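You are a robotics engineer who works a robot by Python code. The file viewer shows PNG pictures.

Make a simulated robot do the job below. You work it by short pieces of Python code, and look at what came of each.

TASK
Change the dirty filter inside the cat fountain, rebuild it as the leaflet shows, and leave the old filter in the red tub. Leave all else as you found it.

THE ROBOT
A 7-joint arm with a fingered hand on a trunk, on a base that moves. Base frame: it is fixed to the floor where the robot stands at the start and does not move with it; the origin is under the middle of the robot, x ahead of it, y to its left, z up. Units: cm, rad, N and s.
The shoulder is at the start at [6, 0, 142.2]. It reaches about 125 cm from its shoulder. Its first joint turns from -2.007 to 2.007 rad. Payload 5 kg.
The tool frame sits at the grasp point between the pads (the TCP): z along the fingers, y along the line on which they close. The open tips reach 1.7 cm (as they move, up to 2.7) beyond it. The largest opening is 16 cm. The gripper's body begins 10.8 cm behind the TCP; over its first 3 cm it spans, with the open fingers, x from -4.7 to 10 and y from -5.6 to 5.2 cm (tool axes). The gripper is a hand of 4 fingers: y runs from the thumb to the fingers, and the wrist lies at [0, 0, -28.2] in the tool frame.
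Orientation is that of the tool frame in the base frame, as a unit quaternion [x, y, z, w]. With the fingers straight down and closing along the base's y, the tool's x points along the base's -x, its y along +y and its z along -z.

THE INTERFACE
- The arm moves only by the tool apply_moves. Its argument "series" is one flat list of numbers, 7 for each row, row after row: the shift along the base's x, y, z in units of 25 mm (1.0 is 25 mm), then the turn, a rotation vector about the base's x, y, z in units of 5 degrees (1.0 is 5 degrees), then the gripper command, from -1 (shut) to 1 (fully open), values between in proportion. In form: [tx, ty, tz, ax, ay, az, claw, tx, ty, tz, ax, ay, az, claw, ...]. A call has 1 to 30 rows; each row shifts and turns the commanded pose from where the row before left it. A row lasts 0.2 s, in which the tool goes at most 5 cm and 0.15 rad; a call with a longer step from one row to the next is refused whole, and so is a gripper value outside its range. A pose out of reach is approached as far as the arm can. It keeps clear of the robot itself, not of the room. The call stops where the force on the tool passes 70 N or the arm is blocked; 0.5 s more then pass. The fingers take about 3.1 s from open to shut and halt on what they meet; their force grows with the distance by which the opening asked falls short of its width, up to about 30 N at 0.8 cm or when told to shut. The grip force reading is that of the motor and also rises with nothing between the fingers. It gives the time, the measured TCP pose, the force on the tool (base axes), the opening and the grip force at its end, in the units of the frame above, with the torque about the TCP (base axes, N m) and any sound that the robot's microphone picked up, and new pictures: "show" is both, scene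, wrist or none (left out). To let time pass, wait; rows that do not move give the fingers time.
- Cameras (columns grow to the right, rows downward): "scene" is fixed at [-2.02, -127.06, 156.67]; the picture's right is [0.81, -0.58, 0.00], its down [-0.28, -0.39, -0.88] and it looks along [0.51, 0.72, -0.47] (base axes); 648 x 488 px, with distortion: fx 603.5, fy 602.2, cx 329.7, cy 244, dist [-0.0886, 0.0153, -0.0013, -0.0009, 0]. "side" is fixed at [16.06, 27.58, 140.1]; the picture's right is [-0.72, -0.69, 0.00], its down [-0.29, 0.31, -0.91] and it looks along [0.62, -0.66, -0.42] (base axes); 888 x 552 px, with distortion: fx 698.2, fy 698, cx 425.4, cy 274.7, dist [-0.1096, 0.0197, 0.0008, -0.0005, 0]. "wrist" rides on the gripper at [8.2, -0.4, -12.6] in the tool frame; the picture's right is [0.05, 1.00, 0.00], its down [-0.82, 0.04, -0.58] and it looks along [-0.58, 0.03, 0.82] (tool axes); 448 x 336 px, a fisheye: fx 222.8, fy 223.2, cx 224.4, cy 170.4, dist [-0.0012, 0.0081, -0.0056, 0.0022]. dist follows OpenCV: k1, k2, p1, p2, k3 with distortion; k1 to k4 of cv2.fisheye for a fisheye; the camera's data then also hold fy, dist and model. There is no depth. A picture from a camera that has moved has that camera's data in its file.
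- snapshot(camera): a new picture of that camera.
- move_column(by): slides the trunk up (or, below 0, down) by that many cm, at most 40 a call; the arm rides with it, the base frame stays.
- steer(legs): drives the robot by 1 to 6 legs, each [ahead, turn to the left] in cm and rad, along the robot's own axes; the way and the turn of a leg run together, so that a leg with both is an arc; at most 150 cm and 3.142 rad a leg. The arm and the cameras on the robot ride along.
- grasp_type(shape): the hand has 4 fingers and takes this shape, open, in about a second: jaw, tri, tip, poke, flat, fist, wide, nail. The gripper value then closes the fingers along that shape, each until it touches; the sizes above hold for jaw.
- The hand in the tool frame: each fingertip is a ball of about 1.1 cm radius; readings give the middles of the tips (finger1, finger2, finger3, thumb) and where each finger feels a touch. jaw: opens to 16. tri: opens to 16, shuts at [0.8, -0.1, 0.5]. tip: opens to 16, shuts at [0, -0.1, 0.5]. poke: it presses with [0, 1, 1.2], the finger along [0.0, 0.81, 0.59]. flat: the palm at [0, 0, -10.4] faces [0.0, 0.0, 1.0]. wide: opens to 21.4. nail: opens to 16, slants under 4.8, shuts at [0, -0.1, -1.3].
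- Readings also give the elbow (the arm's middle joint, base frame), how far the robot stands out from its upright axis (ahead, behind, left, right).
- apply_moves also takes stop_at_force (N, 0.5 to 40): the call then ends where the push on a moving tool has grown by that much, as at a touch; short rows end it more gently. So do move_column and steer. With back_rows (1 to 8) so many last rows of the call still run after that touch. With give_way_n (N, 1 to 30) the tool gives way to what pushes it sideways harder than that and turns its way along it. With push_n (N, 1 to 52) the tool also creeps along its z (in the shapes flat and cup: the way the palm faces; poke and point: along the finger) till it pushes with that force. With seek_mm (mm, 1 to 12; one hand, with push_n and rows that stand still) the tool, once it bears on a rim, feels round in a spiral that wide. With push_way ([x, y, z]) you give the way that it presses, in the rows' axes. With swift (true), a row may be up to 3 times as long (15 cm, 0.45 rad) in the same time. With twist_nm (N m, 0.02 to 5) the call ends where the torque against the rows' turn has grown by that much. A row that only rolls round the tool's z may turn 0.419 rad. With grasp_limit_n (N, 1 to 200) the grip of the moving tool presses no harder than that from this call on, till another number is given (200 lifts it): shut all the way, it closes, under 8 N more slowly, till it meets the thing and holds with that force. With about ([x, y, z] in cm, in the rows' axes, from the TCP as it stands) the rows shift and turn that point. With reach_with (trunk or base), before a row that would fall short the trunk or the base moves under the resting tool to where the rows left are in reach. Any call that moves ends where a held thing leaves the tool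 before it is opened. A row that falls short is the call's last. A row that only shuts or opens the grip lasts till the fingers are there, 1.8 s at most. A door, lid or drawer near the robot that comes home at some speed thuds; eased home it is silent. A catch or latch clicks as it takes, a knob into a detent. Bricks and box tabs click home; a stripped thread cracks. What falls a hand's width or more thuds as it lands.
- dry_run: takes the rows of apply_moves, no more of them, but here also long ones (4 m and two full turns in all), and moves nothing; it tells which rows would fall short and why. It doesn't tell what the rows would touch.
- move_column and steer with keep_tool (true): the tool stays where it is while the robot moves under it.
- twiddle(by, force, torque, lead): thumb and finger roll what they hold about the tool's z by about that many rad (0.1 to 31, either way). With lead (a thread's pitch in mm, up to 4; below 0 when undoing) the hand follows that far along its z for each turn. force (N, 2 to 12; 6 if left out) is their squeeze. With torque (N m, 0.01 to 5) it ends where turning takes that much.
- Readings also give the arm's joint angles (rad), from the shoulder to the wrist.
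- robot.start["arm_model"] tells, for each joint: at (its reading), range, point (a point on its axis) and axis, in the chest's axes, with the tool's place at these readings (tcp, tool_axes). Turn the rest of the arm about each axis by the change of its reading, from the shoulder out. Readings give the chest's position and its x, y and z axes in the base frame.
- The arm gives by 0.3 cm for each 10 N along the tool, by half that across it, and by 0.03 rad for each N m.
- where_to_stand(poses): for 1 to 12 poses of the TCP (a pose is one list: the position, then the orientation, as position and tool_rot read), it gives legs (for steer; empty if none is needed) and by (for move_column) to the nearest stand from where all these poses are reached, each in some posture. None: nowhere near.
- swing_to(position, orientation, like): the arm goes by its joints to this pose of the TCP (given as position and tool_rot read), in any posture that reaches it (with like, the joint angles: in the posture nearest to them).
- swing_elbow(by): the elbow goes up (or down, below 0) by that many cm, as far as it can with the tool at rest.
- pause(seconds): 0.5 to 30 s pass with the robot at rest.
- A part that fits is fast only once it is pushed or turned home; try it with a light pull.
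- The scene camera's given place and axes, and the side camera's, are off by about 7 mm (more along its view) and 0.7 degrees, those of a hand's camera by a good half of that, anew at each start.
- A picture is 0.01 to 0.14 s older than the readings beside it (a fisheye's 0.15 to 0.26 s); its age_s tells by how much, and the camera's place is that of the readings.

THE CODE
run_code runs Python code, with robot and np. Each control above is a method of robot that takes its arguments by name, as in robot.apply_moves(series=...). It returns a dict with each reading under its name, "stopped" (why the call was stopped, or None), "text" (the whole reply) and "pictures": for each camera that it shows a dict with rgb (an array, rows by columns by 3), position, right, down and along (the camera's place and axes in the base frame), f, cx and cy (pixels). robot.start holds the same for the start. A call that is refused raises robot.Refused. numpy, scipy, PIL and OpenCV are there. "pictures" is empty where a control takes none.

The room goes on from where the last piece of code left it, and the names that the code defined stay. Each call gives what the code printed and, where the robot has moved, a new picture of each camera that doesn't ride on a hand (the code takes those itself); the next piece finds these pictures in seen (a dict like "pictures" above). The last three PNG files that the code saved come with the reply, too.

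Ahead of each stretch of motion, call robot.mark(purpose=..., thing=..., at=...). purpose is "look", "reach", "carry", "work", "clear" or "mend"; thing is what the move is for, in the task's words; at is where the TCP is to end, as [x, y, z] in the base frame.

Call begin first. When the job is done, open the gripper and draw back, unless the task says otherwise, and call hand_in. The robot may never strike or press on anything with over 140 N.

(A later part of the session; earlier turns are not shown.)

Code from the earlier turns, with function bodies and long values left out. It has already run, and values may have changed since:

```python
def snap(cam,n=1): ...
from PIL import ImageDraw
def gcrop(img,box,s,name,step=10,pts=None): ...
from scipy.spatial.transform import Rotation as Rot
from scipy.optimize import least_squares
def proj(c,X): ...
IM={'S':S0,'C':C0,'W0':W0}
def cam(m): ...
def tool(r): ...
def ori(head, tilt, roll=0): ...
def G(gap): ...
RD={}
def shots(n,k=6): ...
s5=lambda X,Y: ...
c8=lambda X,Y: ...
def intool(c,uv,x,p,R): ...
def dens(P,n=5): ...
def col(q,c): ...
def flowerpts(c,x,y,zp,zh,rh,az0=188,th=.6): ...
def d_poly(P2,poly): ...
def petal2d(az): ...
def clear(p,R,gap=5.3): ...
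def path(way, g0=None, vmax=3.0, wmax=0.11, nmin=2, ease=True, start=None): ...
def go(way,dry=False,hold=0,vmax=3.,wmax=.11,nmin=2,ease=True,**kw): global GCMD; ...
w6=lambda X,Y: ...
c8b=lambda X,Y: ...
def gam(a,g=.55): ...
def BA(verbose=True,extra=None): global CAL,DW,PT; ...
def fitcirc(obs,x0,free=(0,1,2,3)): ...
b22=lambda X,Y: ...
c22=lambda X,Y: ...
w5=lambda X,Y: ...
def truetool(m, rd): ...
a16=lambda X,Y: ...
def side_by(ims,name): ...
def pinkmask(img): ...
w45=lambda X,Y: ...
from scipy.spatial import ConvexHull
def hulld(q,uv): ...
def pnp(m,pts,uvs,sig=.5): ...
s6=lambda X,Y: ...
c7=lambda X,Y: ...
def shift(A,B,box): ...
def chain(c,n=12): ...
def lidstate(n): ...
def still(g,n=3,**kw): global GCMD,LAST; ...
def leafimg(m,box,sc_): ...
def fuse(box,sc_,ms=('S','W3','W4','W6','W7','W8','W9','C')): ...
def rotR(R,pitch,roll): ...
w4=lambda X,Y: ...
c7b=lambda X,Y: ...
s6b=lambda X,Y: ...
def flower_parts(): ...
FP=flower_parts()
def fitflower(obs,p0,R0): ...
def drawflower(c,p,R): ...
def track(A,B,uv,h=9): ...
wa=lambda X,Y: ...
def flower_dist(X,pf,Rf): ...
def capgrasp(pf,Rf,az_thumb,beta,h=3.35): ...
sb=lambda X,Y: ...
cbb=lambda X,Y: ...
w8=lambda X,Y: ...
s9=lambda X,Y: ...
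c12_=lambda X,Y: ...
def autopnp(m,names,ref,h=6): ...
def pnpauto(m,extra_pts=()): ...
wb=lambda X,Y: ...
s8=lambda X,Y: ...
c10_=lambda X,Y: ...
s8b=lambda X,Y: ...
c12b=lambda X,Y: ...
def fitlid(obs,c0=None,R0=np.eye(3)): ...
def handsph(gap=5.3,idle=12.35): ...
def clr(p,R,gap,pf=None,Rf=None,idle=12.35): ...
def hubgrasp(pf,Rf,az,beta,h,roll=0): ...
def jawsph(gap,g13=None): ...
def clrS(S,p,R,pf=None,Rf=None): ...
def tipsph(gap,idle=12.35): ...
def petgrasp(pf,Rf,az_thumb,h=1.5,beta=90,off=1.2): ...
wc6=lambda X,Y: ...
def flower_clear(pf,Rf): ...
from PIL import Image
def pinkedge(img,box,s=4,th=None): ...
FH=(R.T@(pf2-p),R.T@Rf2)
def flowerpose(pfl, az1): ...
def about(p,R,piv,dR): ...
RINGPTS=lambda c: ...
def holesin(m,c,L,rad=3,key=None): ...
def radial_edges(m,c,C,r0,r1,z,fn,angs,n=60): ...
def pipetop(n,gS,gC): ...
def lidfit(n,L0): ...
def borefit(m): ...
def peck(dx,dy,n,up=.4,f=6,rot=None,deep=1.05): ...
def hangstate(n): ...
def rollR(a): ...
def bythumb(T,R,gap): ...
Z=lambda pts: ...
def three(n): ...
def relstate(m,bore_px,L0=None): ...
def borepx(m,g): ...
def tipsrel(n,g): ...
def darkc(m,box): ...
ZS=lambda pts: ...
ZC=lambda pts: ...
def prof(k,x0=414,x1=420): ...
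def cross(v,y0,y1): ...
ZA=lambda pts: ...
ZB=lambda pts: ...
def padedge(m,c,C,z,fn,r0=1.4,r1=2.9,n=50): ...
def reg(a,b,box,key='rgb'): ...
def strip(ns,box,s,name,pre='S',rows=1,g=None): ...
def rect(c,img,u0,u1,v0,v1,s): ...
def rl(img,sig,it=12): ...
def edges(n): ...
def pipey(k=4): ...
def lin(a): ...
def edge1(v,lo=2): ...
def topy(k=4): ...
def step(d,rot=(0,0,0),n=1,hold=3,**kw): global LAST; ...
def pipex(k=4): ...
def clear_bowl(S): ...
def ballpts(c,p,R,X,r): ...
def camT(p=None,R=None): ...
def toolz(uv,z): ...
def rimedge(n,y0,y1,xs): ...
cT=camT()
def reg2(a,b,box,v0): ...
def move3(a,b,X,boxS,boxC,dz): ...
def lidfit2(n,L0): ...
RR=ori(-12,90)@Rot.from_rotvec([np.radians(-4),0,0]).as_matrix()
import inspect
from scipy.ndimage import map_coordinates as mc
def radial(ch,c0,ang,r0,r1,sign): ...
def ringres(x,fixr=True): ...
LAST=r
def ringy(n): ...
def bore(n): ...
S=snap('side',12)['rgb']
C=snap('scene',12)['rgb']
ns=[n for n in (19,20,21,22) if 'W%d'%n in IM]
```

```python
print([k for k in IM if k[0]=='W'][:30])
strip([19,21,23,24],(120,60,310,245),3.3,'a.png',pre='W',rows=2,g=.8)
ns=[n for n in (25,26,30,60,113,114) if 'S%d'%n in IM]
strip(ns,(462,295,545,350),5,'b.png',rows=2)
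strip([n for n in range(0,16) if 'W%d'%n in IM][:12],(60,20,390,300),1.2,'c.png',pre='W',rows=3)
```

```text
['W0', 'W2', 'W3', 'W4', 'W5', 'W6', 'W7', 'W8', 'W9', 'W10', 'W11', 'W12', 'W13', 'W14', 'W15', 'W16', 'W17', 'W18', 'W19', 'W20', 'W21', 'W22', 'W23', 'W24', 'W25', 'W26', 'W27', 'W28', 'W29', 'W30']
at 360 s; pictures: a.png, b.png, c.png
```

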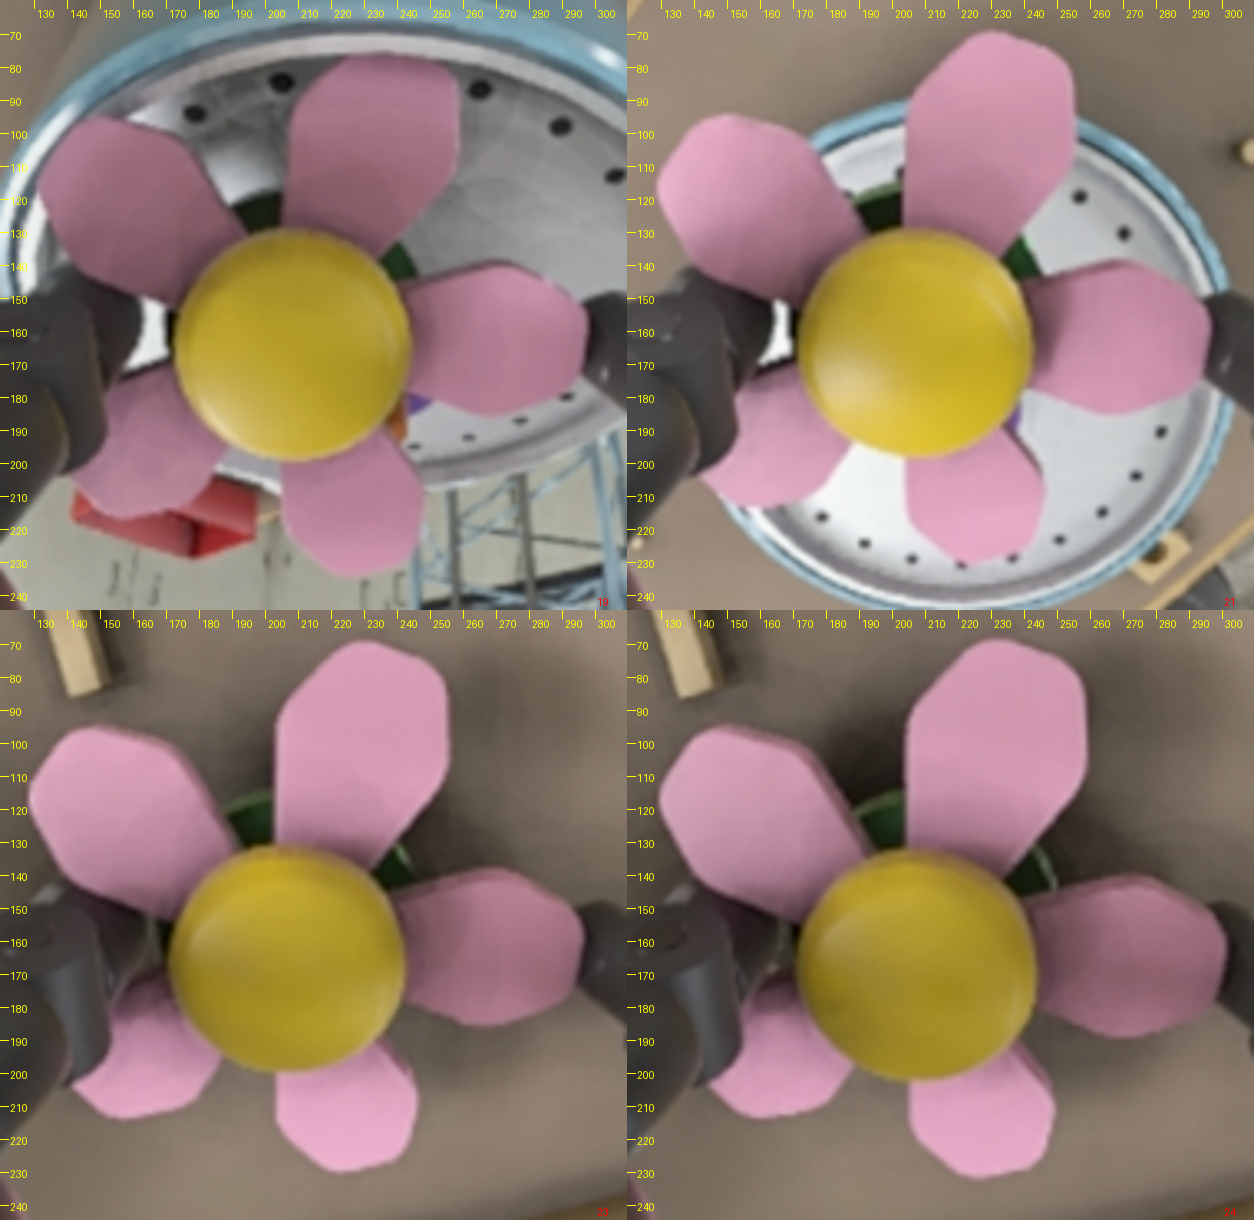

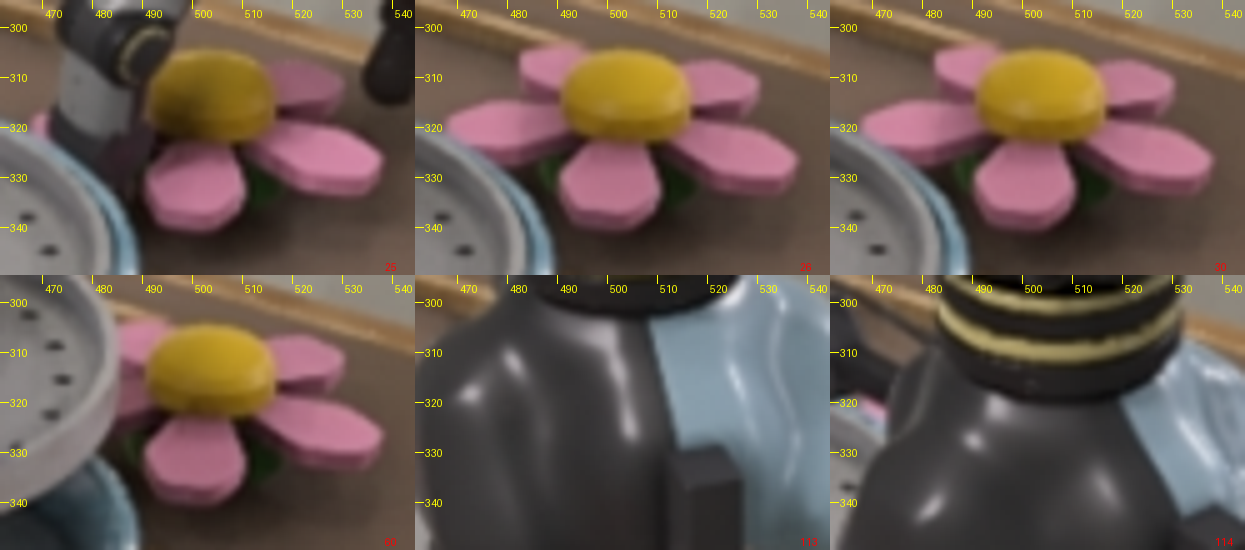

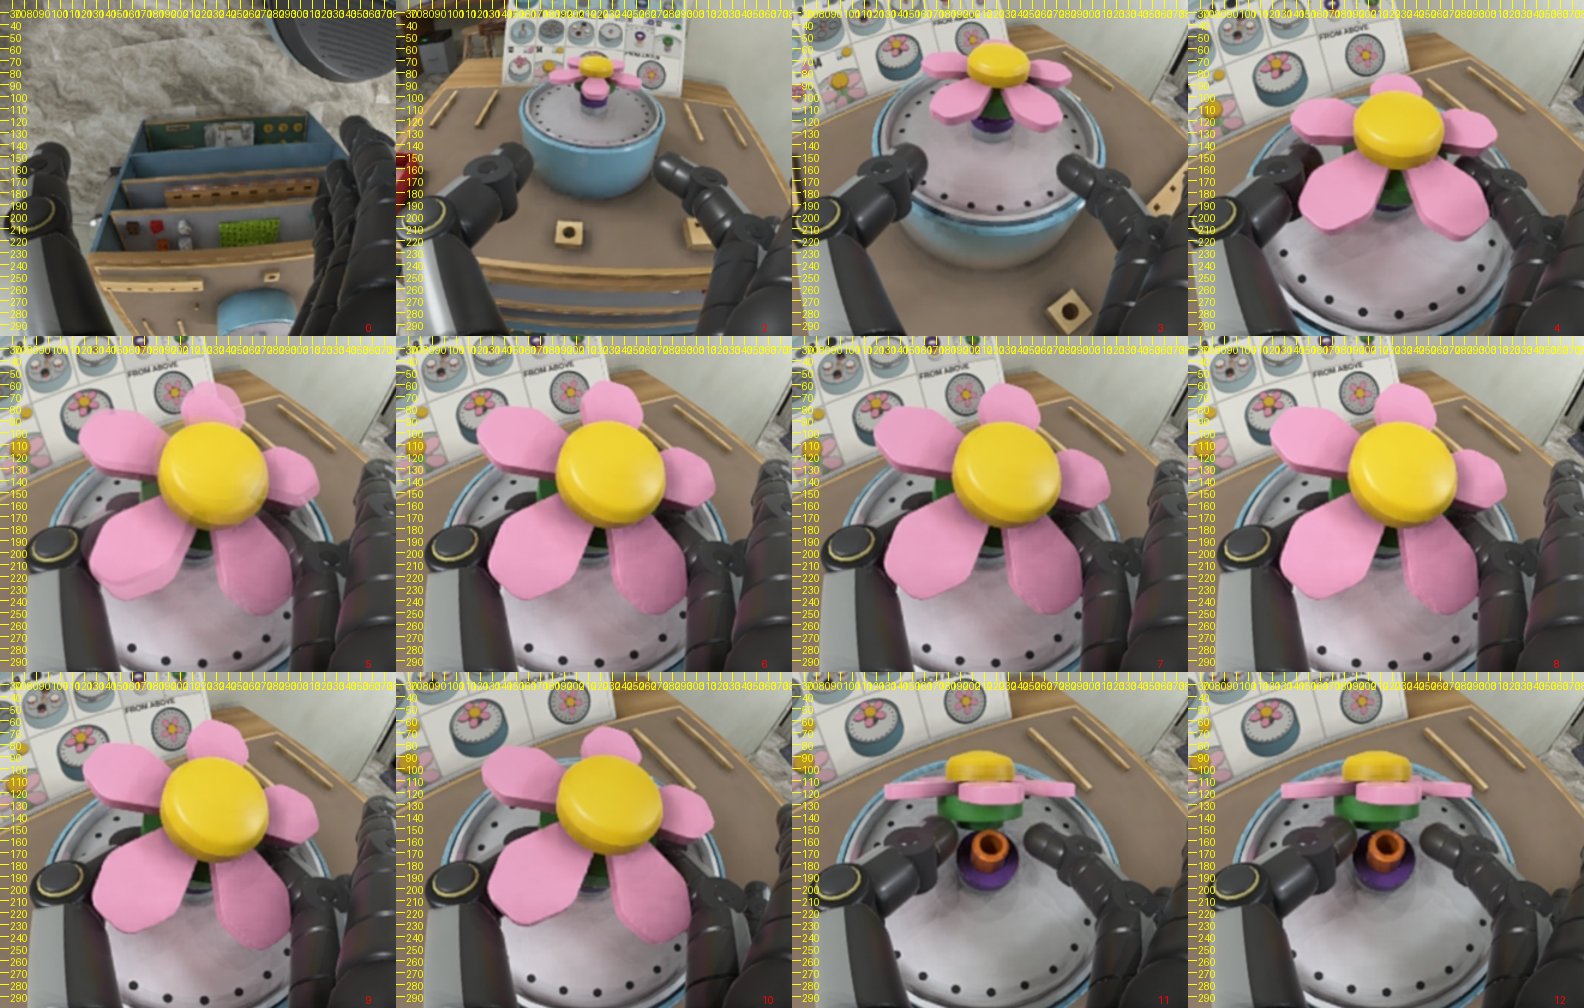

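```python
def petal(k,sh,d=(0,0,0)):
    w0,r1,w1,r2,w2,r3,zb,zt=sh
    o=[(1.3,-w0),(r1,-w1),(r2,-w2),(r3,0),(r2,w2),(r1,w1),(1.3,w0)]
    P=np.array([(x,y,z) for z in (zt,zb) for x,y in o],float)
    # d: lift, yaw about root, radial
    P[:,1]+=d[1]*(P[:,0]-1.9)/4.; P[:,2]+=d[0]*(P[:,0]-1.3)/4.; P[:,0]+=d[2]
    return P@Rot.from_rotvec([0,0,k*2*np.pi/5]).as_matrix().T
SH0=np.array([.65,4.3,1.66,5.8,1.0,6.12,1.53,2.2])
def densepet(P):
    Q=[P]
    for b in (0,7):
        for i in range(6): Q.append((P[b+i]+P[b+i+1])[None]/2)
    return np.concatenate(Q)
def edges_for(img,c,p,R,sh,step_=1.5,half=3.):
    A=img.astype(float); out=[]
    hs=[proj(c,p+petal(k,sh)@R.T) for k in range(5)]; capq=proj(c,p+FP[5]@R.T)
    for k in range(5):
        q=hs[k]; h=ConvexHull(q); V=q[h.vertices]; cen=V.mean(0); pts=[]
        for a,b in zip(V,np.roll(V,-1,0)):
            L=np.linalg.norm(b-a)
            if L<1: continue
            t=(b-a)/L; n=np.array([t[1],-t[0]]); n*=np.sign(n@(a-cen))
            for s in np.arange(step_/2,L,step_):
                u=a+t*s
                if hulld(capq,u[None])[0]<half or min(hulld(hs[j],u[None])[0] for j in range(5) if j!=k)<half+1: continue
                ss_=np.arange(-half,half+.01,.25); X=u[0]+ss_*n[0]; Y=u[1]+ss_*n[1]
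                v=np.array([mc(A[...,i],[Y,X],order=1) for i in range(3)]).T
                vi,vo=v[:3].mean(0),v[-3:].mean(0)
                if vi[0]-vi[1]<25 or (vo[0]-vo[1]>.7*(vi[0]-vi[1])): continue
                lum=v@[.3,.59,.11]; dl=lum[-3:].mean()-lum[:3].mean()
                if abs(dl)<22: continue
                g=np.gradient(lum)*np.sign(dl); j=g[2:-2].argmax()+2; w=np.clip(g[max(j-5,0):j+6],0,None); e=(w*ss_[max(j-5,0):j+6]).sum()/w.sum()
                pts.append(u+n*e)
        out.append(np.array(pts).reshape(-1,2))
    return out
def fitpet(views,p,R,sh,per=False,shape=False,it=3,half=3.):
    for _ in range(it):
        E=[edges_for(img,c,p,R,sh,half=half if c.get('model')=='fisheye' else 2.) for img,c in views]
        def f(x):
            Rr=Rot.from_rotvec(x[3:6]).as_matrix()@R; s_=sh+(x[6:14] if shape else 0); r=[]
            for (img,c),e in zip(views,E):
                for k in range(5):
                    if len(e[k]): r+=list(hulld(proj(c,p+x[:3]+densepet(petal(k,s_))@Rr.T),e[k]))
            return np.r_[r,x[6:14]*3]
        s=least_squares(f,np.zeros(14),loss='soft_l1',f_scale=.4); p=p+s.x[:3]; R=Rot.from_rotvec(s.x[3:6]).as_matrix()@R
        if shape: sh=sh+s.x[6:14]
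    res=[]
    for k0 in range(5):
        def f2(x):
            Rr=Rot.from_rotvec(x[3:6]).as_matrix()@R; r=[]
            for (img,c),e in zip(views,E):
                for k in range(5):
                    if len(e[k]): r+=list(hulld(proj(c,p+x[:3]+densepet(petal(k,sh,(x[6],x[7],0) if k==k0 else (0,0,0)))@Rr.T),e[k]))
            return np.r_[r,x[6:]*.5]
        if per:
            s2=least_squares(f2,np.zeros(8),loss='soft_l1',f_scale=.4); res.append((k0,s2.x[6:].round(2).tolist(),round(s2.cost/s.cost,2)))
    return p,R,sh,np.abs(s.fun).mean(),res,E
import time; t0=time.time()
print(cT.get('model'))
p,R,sh,e,res,E=fitpet([(IM['W21']['rgb'],cT)],FH[0],FH[1],SH0,shape=True,per=True,it=2,half=4.); print(p,sh.round(2),e,res,time.time()-t0)
gcrop(IM['W21']['rgb'],(120,60,310,245),5,'a.png',pts=np.concatenate(E)); P21=(p,R,sh)
```

```text
fisheye
[-0.446 -1.319  1.656] [0.83 4.22 1.72 5.9  0.98 6.08 1.73 2.  ] 0.7333363418190638 [(0, [0.15, 0.25], np.float64(0.95)), (1, [-0.06, -0.16], np.float64(0.94)), (2, [-0.14, 0.02], np.float64(0.99)), (3, [0.32, -0.15], np.float64(0.89)), (4, [-0.39, 0.22], np.float64(0.9))] 2.087874174118042
Traceback (most recent call last):
  File "code206", line 61, in <module>
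    gcrop(IM['W21']['rgb'],(120,60,310,245),5,'a.png',pts=np.concatenate(E)); P21=(p,R,sh)
                                                          ~~~~~~~~~~~~~~^^^
ValueError: setting an array element with a sequence. The requested array has an inhomogeneous shape after 1 dimensions. The detected shape was (5,) + inhomogeneous part.
at 360 s; pictures: none, as the robot has not moved
```

```python
def over(img,c,p,R,sh,box,s,name,E=None):
    im=gcrop(img,box,s,None); d=ImageDraw.Draw(im)
    for k in range(5):
        q=proj(c,p+densepet(petal(k,sh))@R.T); V=q[ConvexHull(q).vertices]; V=[((x-box[0]+.5)*s,(y-box[1]+.5)*s) for x,y in V]; d.line(V+V[:1],fill=(0,255,255)); d.text(tuple(np.mean(V,0)),str(k),fill=(0,0,0))
    if E is not None:
        for x,y in np.concatenate(E): X,Y=(x-box[0]+.5)*s,(y-box[1]+.5)*s; d.ellipse([X-1.2,Y-1.2,X+1.2,Y+1.2],fill=(255,0,0))
    if name: im.save(name)
    return im
over(IM['W21']['rgb'],cT,p,R,sh,(120,60,310,245),5.5,'a.png',E[0])
gcrop(IM['W12']['rgb'],(120,70,330,170),6,'b.png')
gcrop(IM['W4']['rgb'],(120,60,350,240),5,'c.png')
```

```text
at 360 s; pictures: a.png, b.png, c.png
```

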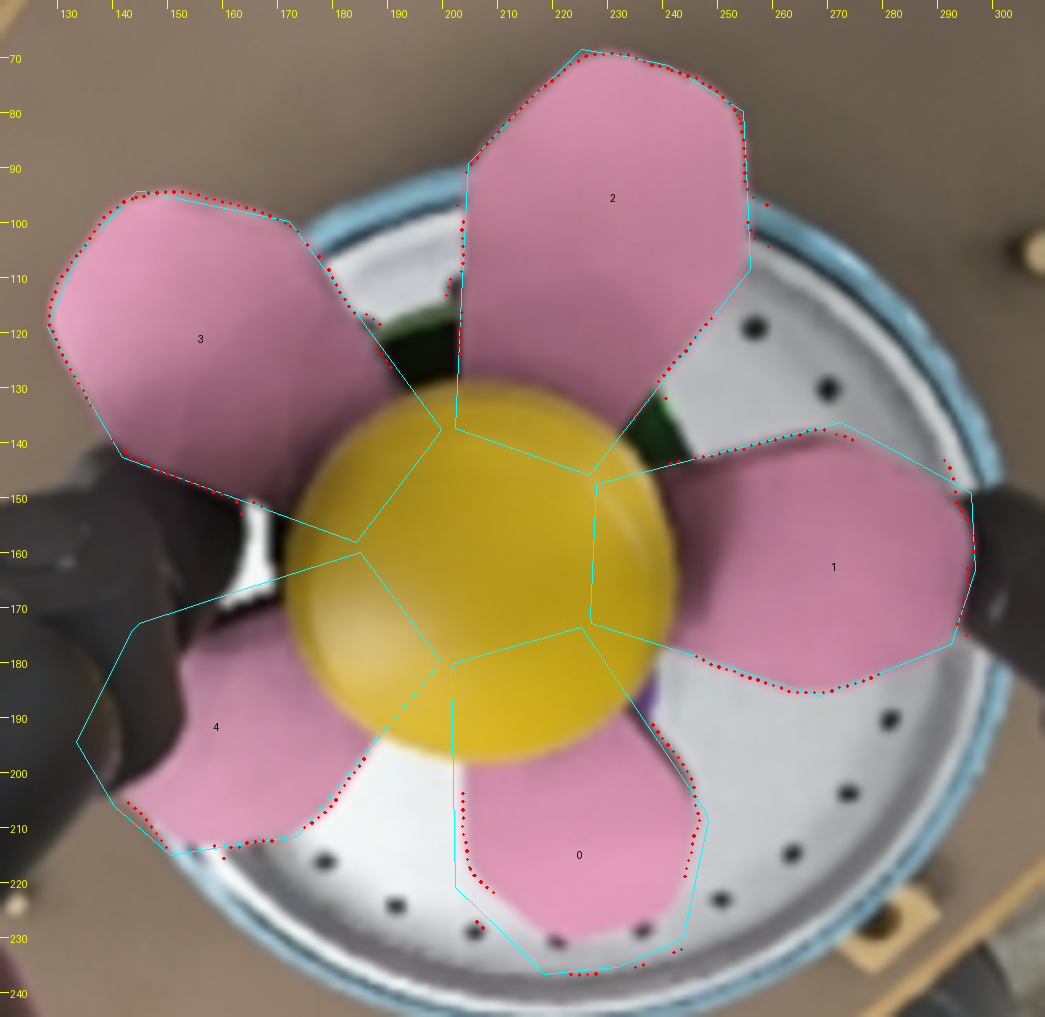

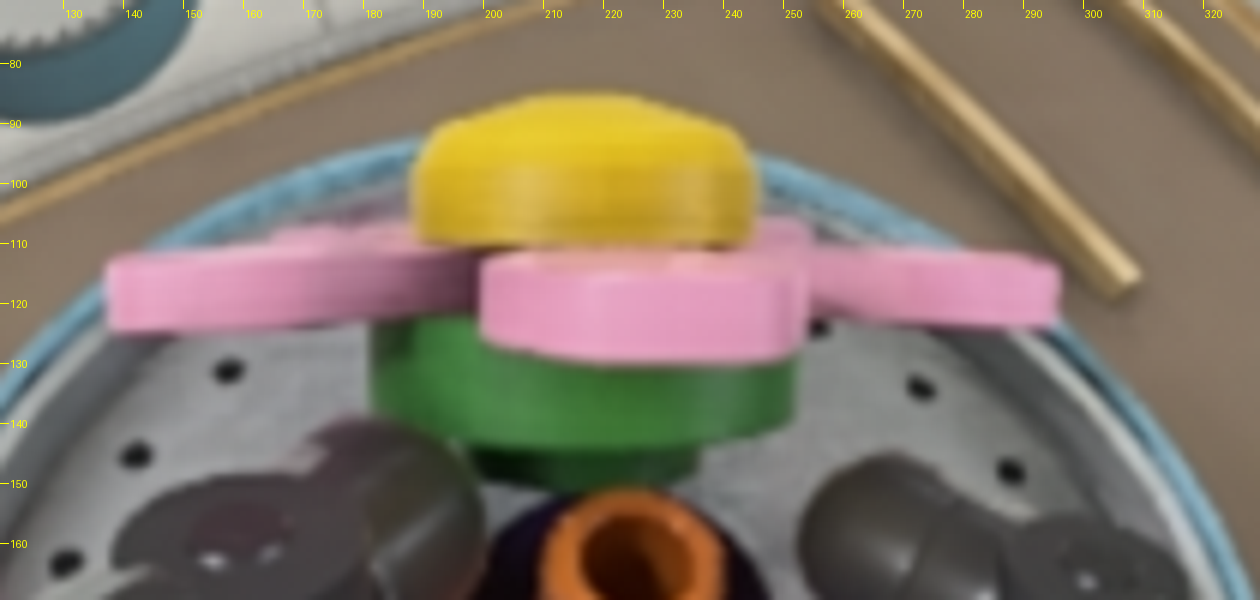

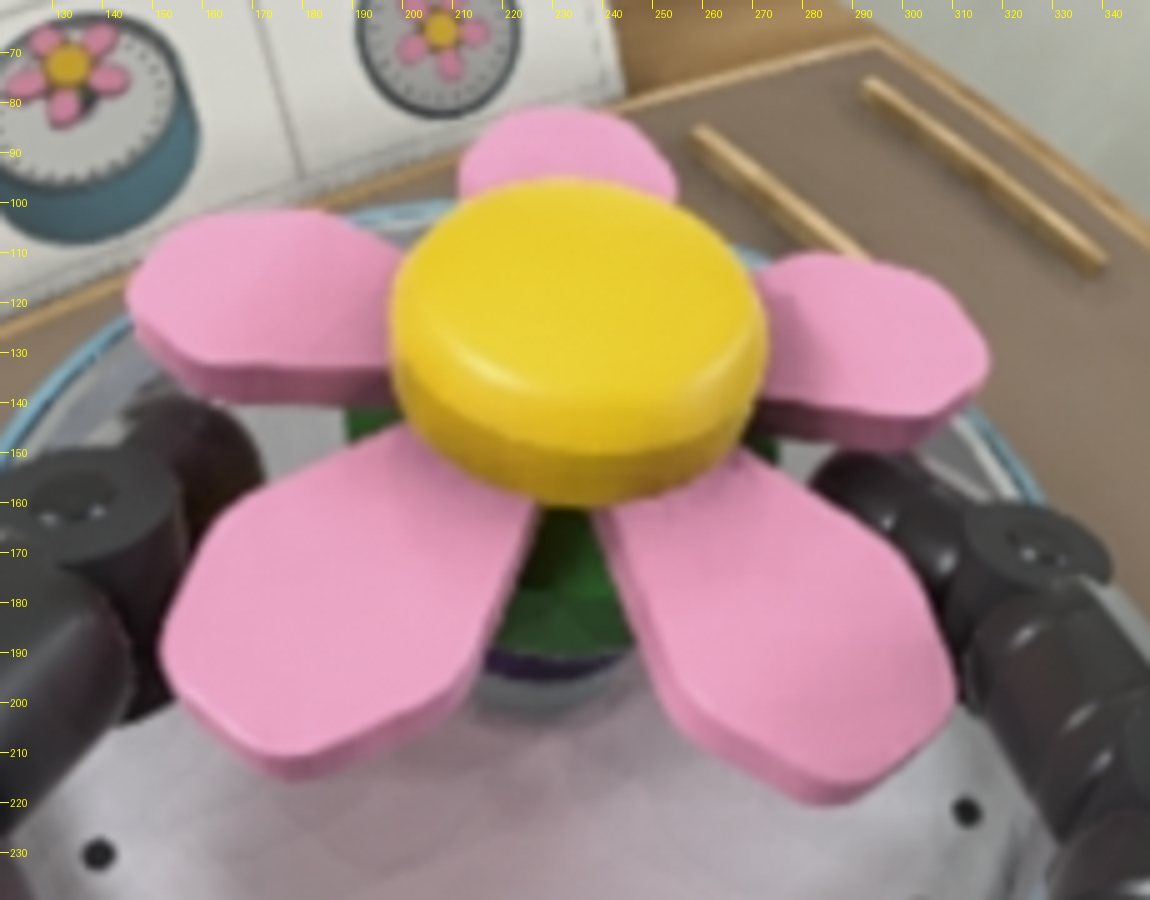

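```python
def petal(k,sh,d=(0,0,0)):
    w0,r1,w1,r2,w2,r3,zb,zt=sh[:8]
    B=np.array([(1.3,-w0),(r1,-w1),(r2,-w2),(r3,0),(r2,w2),(r1,w1),(1.3,w0)]); o=[B[0]]
    for i in range(1,6):
        for nb in (B[i-1],B[i+1]):
            v=nb-B[i]; o.append(B[i]+v/np.linalg.norm(v)*.25)
    o.append(B[6])
    P=np.array([(x,y,z) for z in (zt,zb) for x,y in o],float)
    P[:,1]+=d[1]*(P[:,0]-1.9)/4.; P[:,2]+=d[0]*(P[:,0]-1.3)/4.+d[2]
    return P@Rot.from_rotvec([0,0,k*2*np.pi/5]).as_matrix().T
densepet=lambda P:P
SH0=np.array([.7,4.3,1.7,5.85,1.0,6.12,1.5,2.35])
FV={}
for n,box in ((19,(120,60,310,245)),(21,(120,60,310,245)),(23,(120,60,310,245)),(24,(120,60,310,245))):
    uv=pinkedge(IM['W%d'%n]['rgb'],box)
    p,R,r=fitflower([(cT,uv,'p')],FH[0],FH[1]); p,R,r=fitflower([(cT,uv[np.abs(r)<2.5],'p')],p,R)
    p,R,sh,e,res,E=fitpet([(IM['W%d'%n]['rgb'],cT)],p,R,SH0,it=2,half=2.5); FV[n]=[p,R,E[0]]; print(n,p.round(2),R[:,2].round(3),round(e,2))
ns=list(FV)
def fall(x):
    r=[]
    for i,n in enumerate(ns):
        p,R,E=FV[n]; y=x[8+6*i:14+6*i]; Rr=Rot.from_rotvec(y[3:]).as_matrix()@R
        for k in range(5):
            if len(E[k]): r+=list(hulld(proj(cT,p+y[:3]+petal(k,SH0+x[:8])@Rr.T),E[k]))
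    return np.r_[r,x[5]*100,x[6]*100,x[7]*30]
s=least_squares(fall,np.zeros(8+6*len(ns)),loss='soft_l1',f_scale=.3); SH=SH0+s.x[:8]; print(SH.round(2),np.abs(s.fun).mean())
ims=[]
for i,n in enumerate(ns):
    y=s.x[8+6*i:14+6*i]; p,R=FV[n][0]+y[:3],Rot.from_rotvec(y[3:]).as_matrix()@FV[n][1]
    p,R,sh,e,res,E=fitpet([(IM['W%d'%n]['rgb'],cT)],p,R,SH,it=1,half=2.5,per=True); FV[n]=[p,R,E[0]]; print(n,p.round(2),R[:,2].round(3),round(e,2),[(a,b,float(c)) for a,b,c in res])
    ims.append(over(IM['W%d'%n]['rgb'],cT,p,R,SH,(120,60,310,245),4,None,E[0]))
o=Image.new('RGB',(ims[0].width*2,ims[0].height*2))
for k,i in enumerate(ims): o.paste(i,((k%2)*i.width,(k//2)*i.height))
o.save('a.png')
```

```text
19 [-0.5  -1.33  1.74] [ 0.31   0.081 -0.947] 0.63
21 [-0.46 -1.29  1.97] [ 0.261 -0.005 -0.965] 0.61
23 [-0.39 -1.36  2.02] [ 0.195  0.006 -0.981] 0.75
24 [-0.14 -1.14  1.62] [ 0.114 -0.027 -0.993] 0.63
[0.75 4.31 1.7  6.01 0.95 6.12 1.5  2.25] 0.6361594354214517
19 [-0.54 -1.34  1.7 ] [ 0.324  0.089 -0.942] 0.57 [(0, [-0.17, 0.16], 0.95), (1, [0.02, -0.02], 1.0), (2, [-0.17, -0.14], 0.9), (3, [0.2, -0.01], 0.98), (4, [-0.17, 0.25], 0.96)]
21 [-0.53 -1.3   1.99] [ 0.271 -0.001 -0.963] 0.58 [(0, [-0.72, 0.14], 0.79), (1, [-0.26, -0.17], 0.83), (2, [-0.06, 0.07], 0.96), (3, [0.09, -0.23], 0.61), (4, [0.27, 0.33], 0.72)]
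23 [-0.47 -1.35  2.06] [ 0.216 -0.004 -0.976] 0.7 [(0, [-0.48, 0.08], 0.62), (1, [0.18, -0.16], 0.82), (2, [0.16, 0.07], 0.96), (3, [-0.31, -0.09], 0.88), (4, [0.28, 0.3], 0.6)]
24 [-0.22 -1.14  1.68] [ 0.127 -0.028 -0.992] 0.62 [(0, [-0.31, -0.0], 0.78), (1, [0.18, -0.17], 0.68), (2, [-0.53, -0.0], 0.88), (3, [-0.29, 0.03], 0.95), (4, [0.09, 0.26], 0.76)]
at 360 s; pictures: a.png
```

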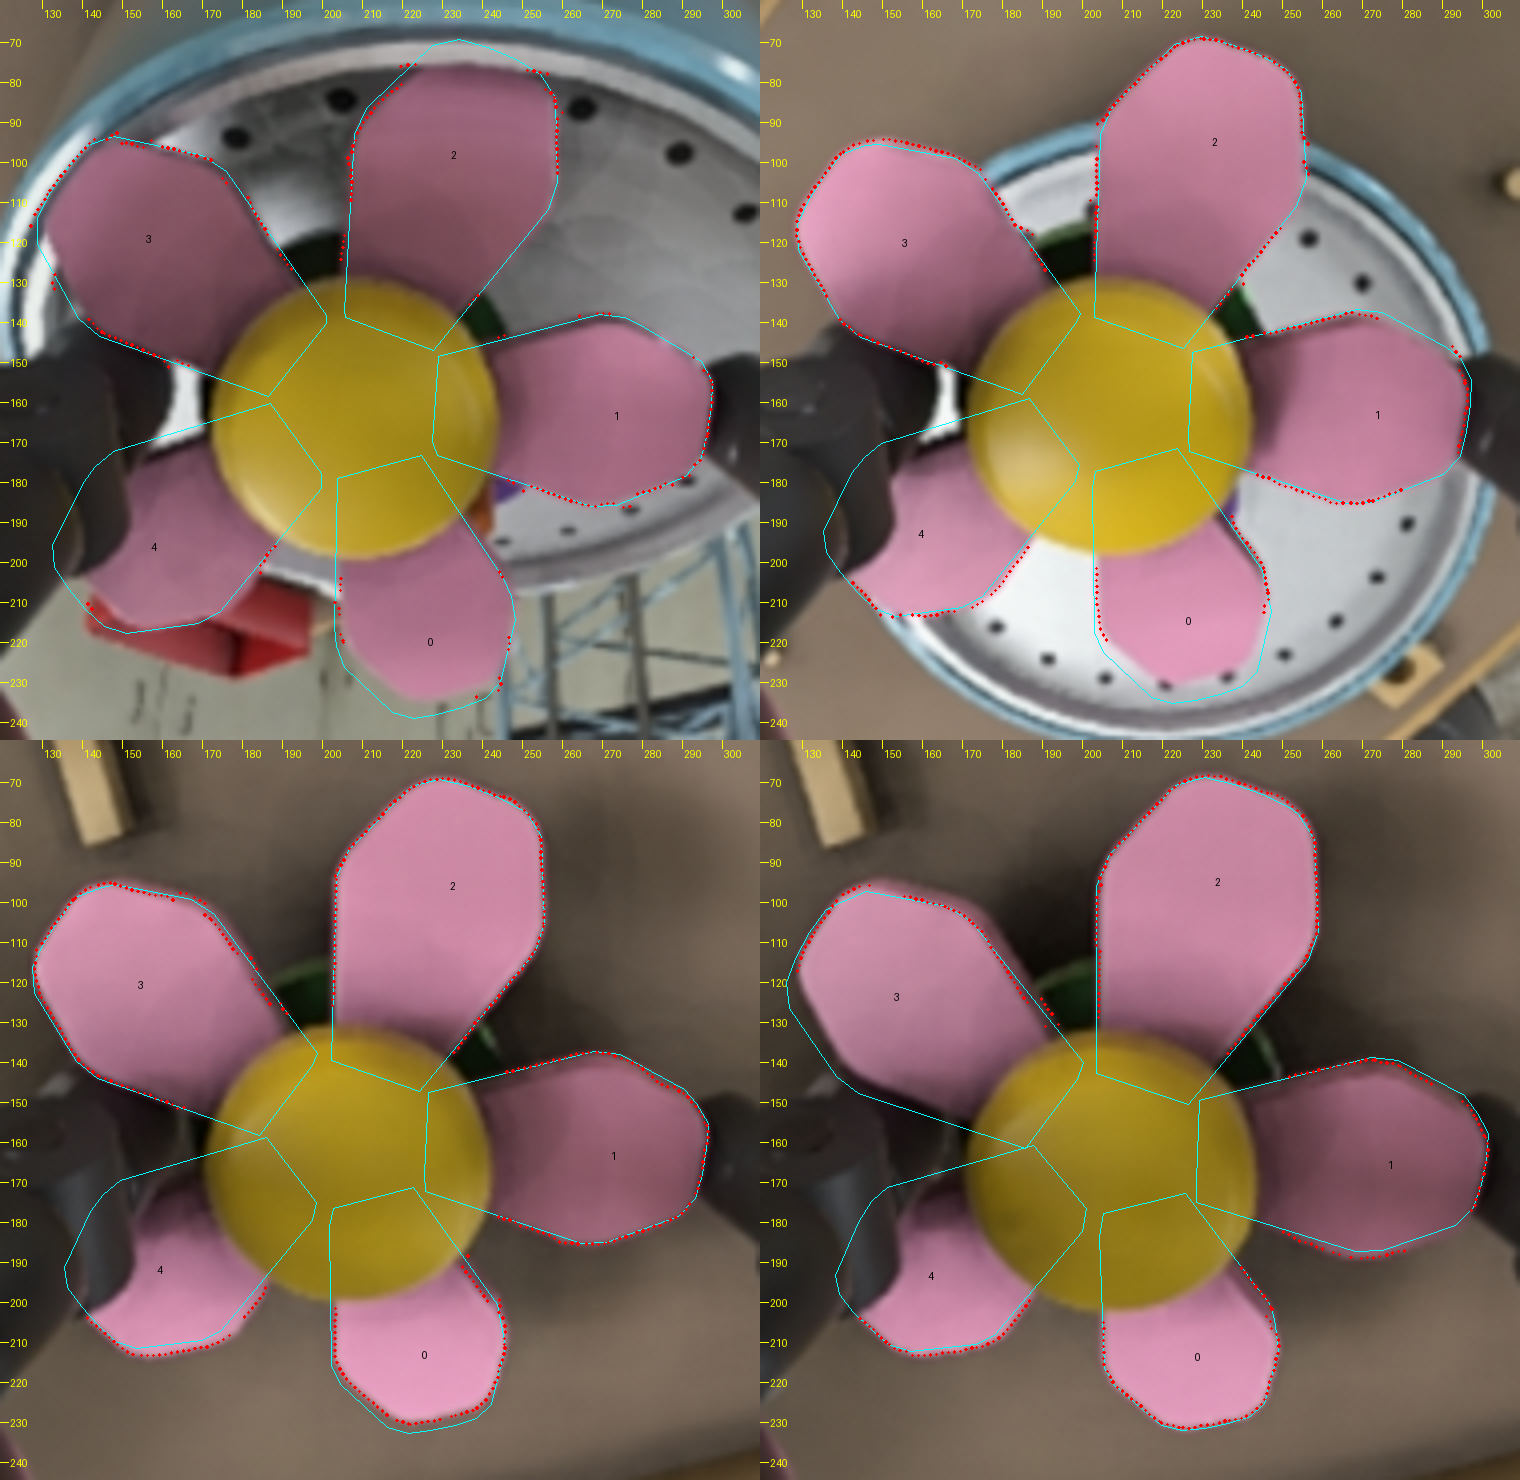

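```python
print(RD[18]['fingertips'],RD[19]['fingertips'])
SH=np.array([.72,4.3,1.68,5.9,.97,6.1,1.5,2.3])
Rz=lambda a:Rot.from_rotvec([0,0,np.radians(a)]).as_matrix()
def flowerSC(n,p0,R0,boxS,boxC):
    uS=pinkedge(IM['S%s'%n]['rgb'],boxS); uC=pinkedge(IM['C%s'%n]['rgb'],boxC)
    p,R,r=fitflower([(cam('S'),uS,'p'),(cam('C'),uC,'p')],p0,R0)
    p,R,sh,e,res,E=fitpet([(IM['S%s'%n]['rgb'],cam('S')),(IM['C%s'%n]['rgb'],cam('C'))],p,R,SH,it=2,per=True)
    print(n,p.round(2),R[:,2].round(3),np.degrees(np.arctan2(R[1,0],R[0,0])).round(1),round(e,2),[(a,b,float(c)) for a,b,c in res]); return p,R,E
F0=flowerSC(0,np.array([75.79,-34.73,92.45]),Rz(188),(365,285,470,350),(335,210,405,260))
F26=flowerSC(26,np.array([77.7,-58.1,81.65]),Rz(190),(462,295,545,350),(410,295,480,342))
a=over(IM['S0']['rgb'],cam('S'),F0[0],F0[1],SH,(365,285,465,350),8,None,F0[2][0]); b=over(IM['S26']['rgb'],cam('S'),F26[0],F26[1],SH,(455,290,555,355),8,None,F26[2][0])
o=Image.new('RGB',(a.width,a.height*2)); o.paste(a,(0,0)); o.paste(b,(0,a.height)); o.save('a.png')
p,R=tool(LAST); RJ=ori(-44,90)
way=[(p+[0,0,2.5],RR,G(6)),(p+[0,-1.2,5.0],RR,G(8)),(np.array([76.6,-47,96.]),ori(-28,90),G(12)),(np.array([77.45,-58.35,90.5]),RJ,G(15))]
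ps=go(way,dry=True)
```

```text
[[3.01, 12.2, -1.21], [0.01, 7.0, 0.69], [-3.08, 12.42, -1.49], [0.04, -7.33, 0.42]] [[2.95, 12.4, -1.5], [-0.03, 5.64, 0.58], [-2.98, 12.24, -1.3], [-0.07, -5.69, 0.44]]
0 [ 75.72 -34.8   92.37] [ 0.001 -0.006  1.   ] -171.6 0.26 [(0, [-0.01, -0.07], 0.98), (1, [-0.02, 0.05], 0.99), (2, [-0.04, -0.01], 0.98), (3, [0.22, 0.35], 0.96), (4, [-0.08, 0.02], 0.92)]
26 [ 77.88 -58.13  81.47] [ 0.002 -0.     1.   ] -167.5 0.27 [(0, [0.03, 0.02], 0.99), (1, [-0.11, 0.04], 0.93), (2, [0.03, -0.03], 0.99), (3, [-0.05, -0.14], 0.95), (4, [-0.08, 0.05], 0.93)]
13 every row is in reach
at 360 s; pictures: scene, side, a.png
```

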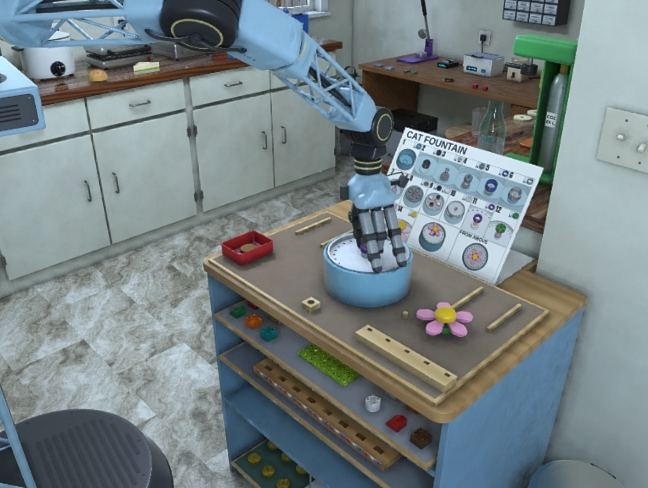

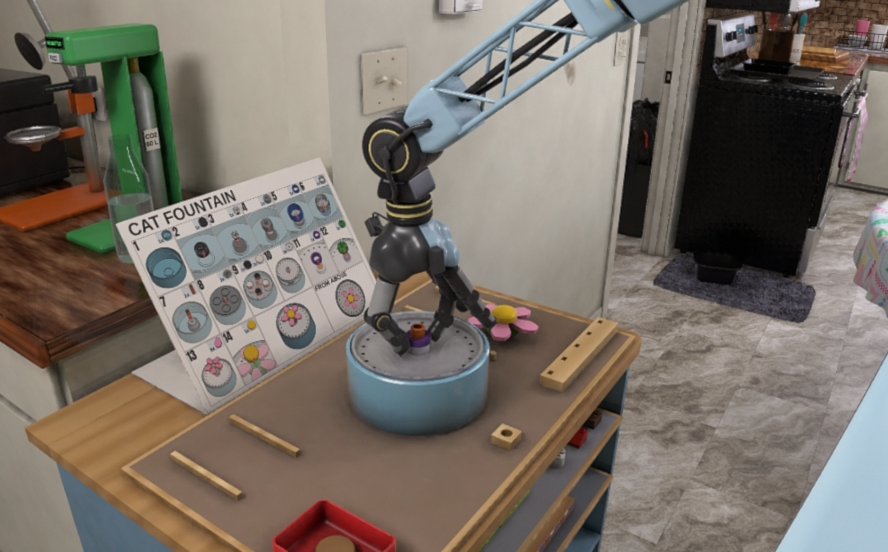

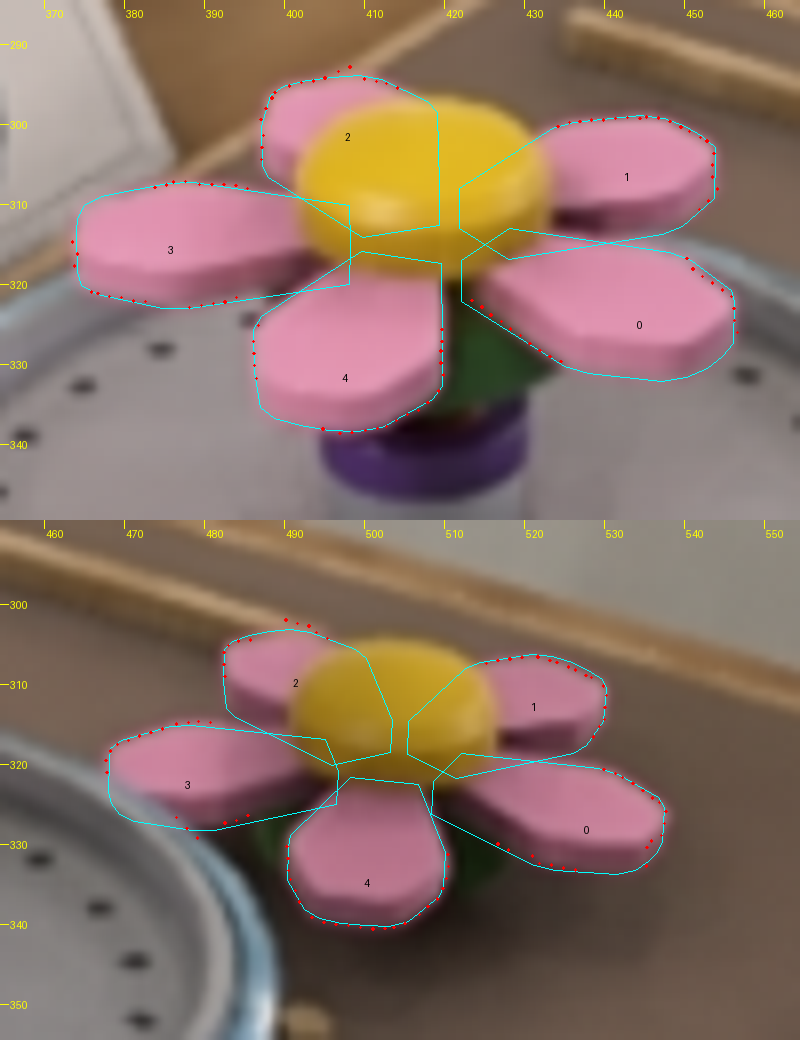

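```python
robot.mark(purpose='clear',thing='purple ring',at=[75.6,-36,96.1])
still(G(4.9),1)
print(LAST['fingertips'],LAST.get('heard'))
RJ=ori(-41.5,90)
p,R=tool(LAST)
pf=np.array([77.88-.12,-58.13-.05,81.47]); pg=pf+[0,0,2.3]-RJ[:,1]*.33
robot.mark(purpose='reach',thing='flower',at=pg.round(2).tolist())
way=[(p+[0,0,2.5],RR,G(6)),(p+[0,-1.2,5.0],RR,G(8)),(np.array([76.6,-47,96.]),ori(-28,90),G(12)),(pg+[0,0,6.5],RJ,G(15))]
go(way,vmax=2.6)
print(LAST.get('heard'))
LAST=robot.grasp_type(shape='jaw'); GCMD=1.0
print(LAST['text'].split('joint angles')[0])
shots(120,8)
gcrop(IM['W120']['rgb'],(60,0,390,260),3,'a.png',step=20)
print(ringy(120),bore(120))
strip([0,120],(385,310,450,365),8,'b.png')
```

```text
stopped : None | t : 361.3 | position : [75.66, -34.78, 91.11] | tool_rot : [0.994, -0.107, -0.003, 0.035] | wrist_force : [-0.3, -0.2, 0.4] | mean force : [-0.57, 0.13, 0.51] | torque : [-0.02, -0.02, -0.01] | finger_gap : 4.81 | grasp_force : 0.1 | fingertips : [[3.01, 12.05, -1.08], [-0.05, 3.48, 0.68], [-3.03, 12.02, -1.07], [0.0, -3.66, 0.43]] | joint angles : [0.922, 1.438, 0.841, 1.337, 1.859, -0.942, -1.072] | joints allow a turn about the tool's z of : [4.538, -1.92] | chest position : [0.02, -0.04, 142.47] | 
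[[3.01, 12.05, -1.08], [-0.05, 3.48, 0.68], [-3.03, 12.02, -1.07], [0.0, -3.66, 0.43]] None
stopped : None | t : 364.6 | position : [77.84, -57.94, 90.38] | tool_rot : [0.934, -0.356, -0.002, -0.001] | wrist_force : [-0.1, -0.8, -0.2] | torque : [-0.01, -0.03, -0.05] | finger_gap : 10.98 | grasp_force : 0.0 | fingertips : [[3.04, 12.51, -1.52], [0.04, 6.92, 0.6], [-3.0, 12.51, -1.48], [0.07, -7.0, 0.5]] | joint angles : [0.86, 1.702, 0.953, 0.452, 2.091, -1.197, -1.312] | joints allow a turn about the tool's z of : [4.363, -1.571] | chest position : [0.01, -0.04, 142.48] | 
  err to goal [-0.139 -0.007  0.11 ] [ 0.188  0.174 -0.229]
None
t: 365.7
position: [77.87, -57.95, 90.37]
tool_rot: [0.934, -0.356, 0.001, 0.001]
wrist_force: [0.2, 0.2, 0.2]
torque: [-0.02, 0.0, 0.0]
finger_gap: 15.93
grasp_force: 0.0
shape: jaw
fingertips: [[2.99, 9.14, 0.57], [0.07, 9.02, 0.51], [-2.96, 9.28, 0.57], [0.04, -9.19, 0.36]]

347.36 (np.float64(415.38), np.float64(326.0), 8)
at 366 s; pictures: scene, side, a.png, b.png
```

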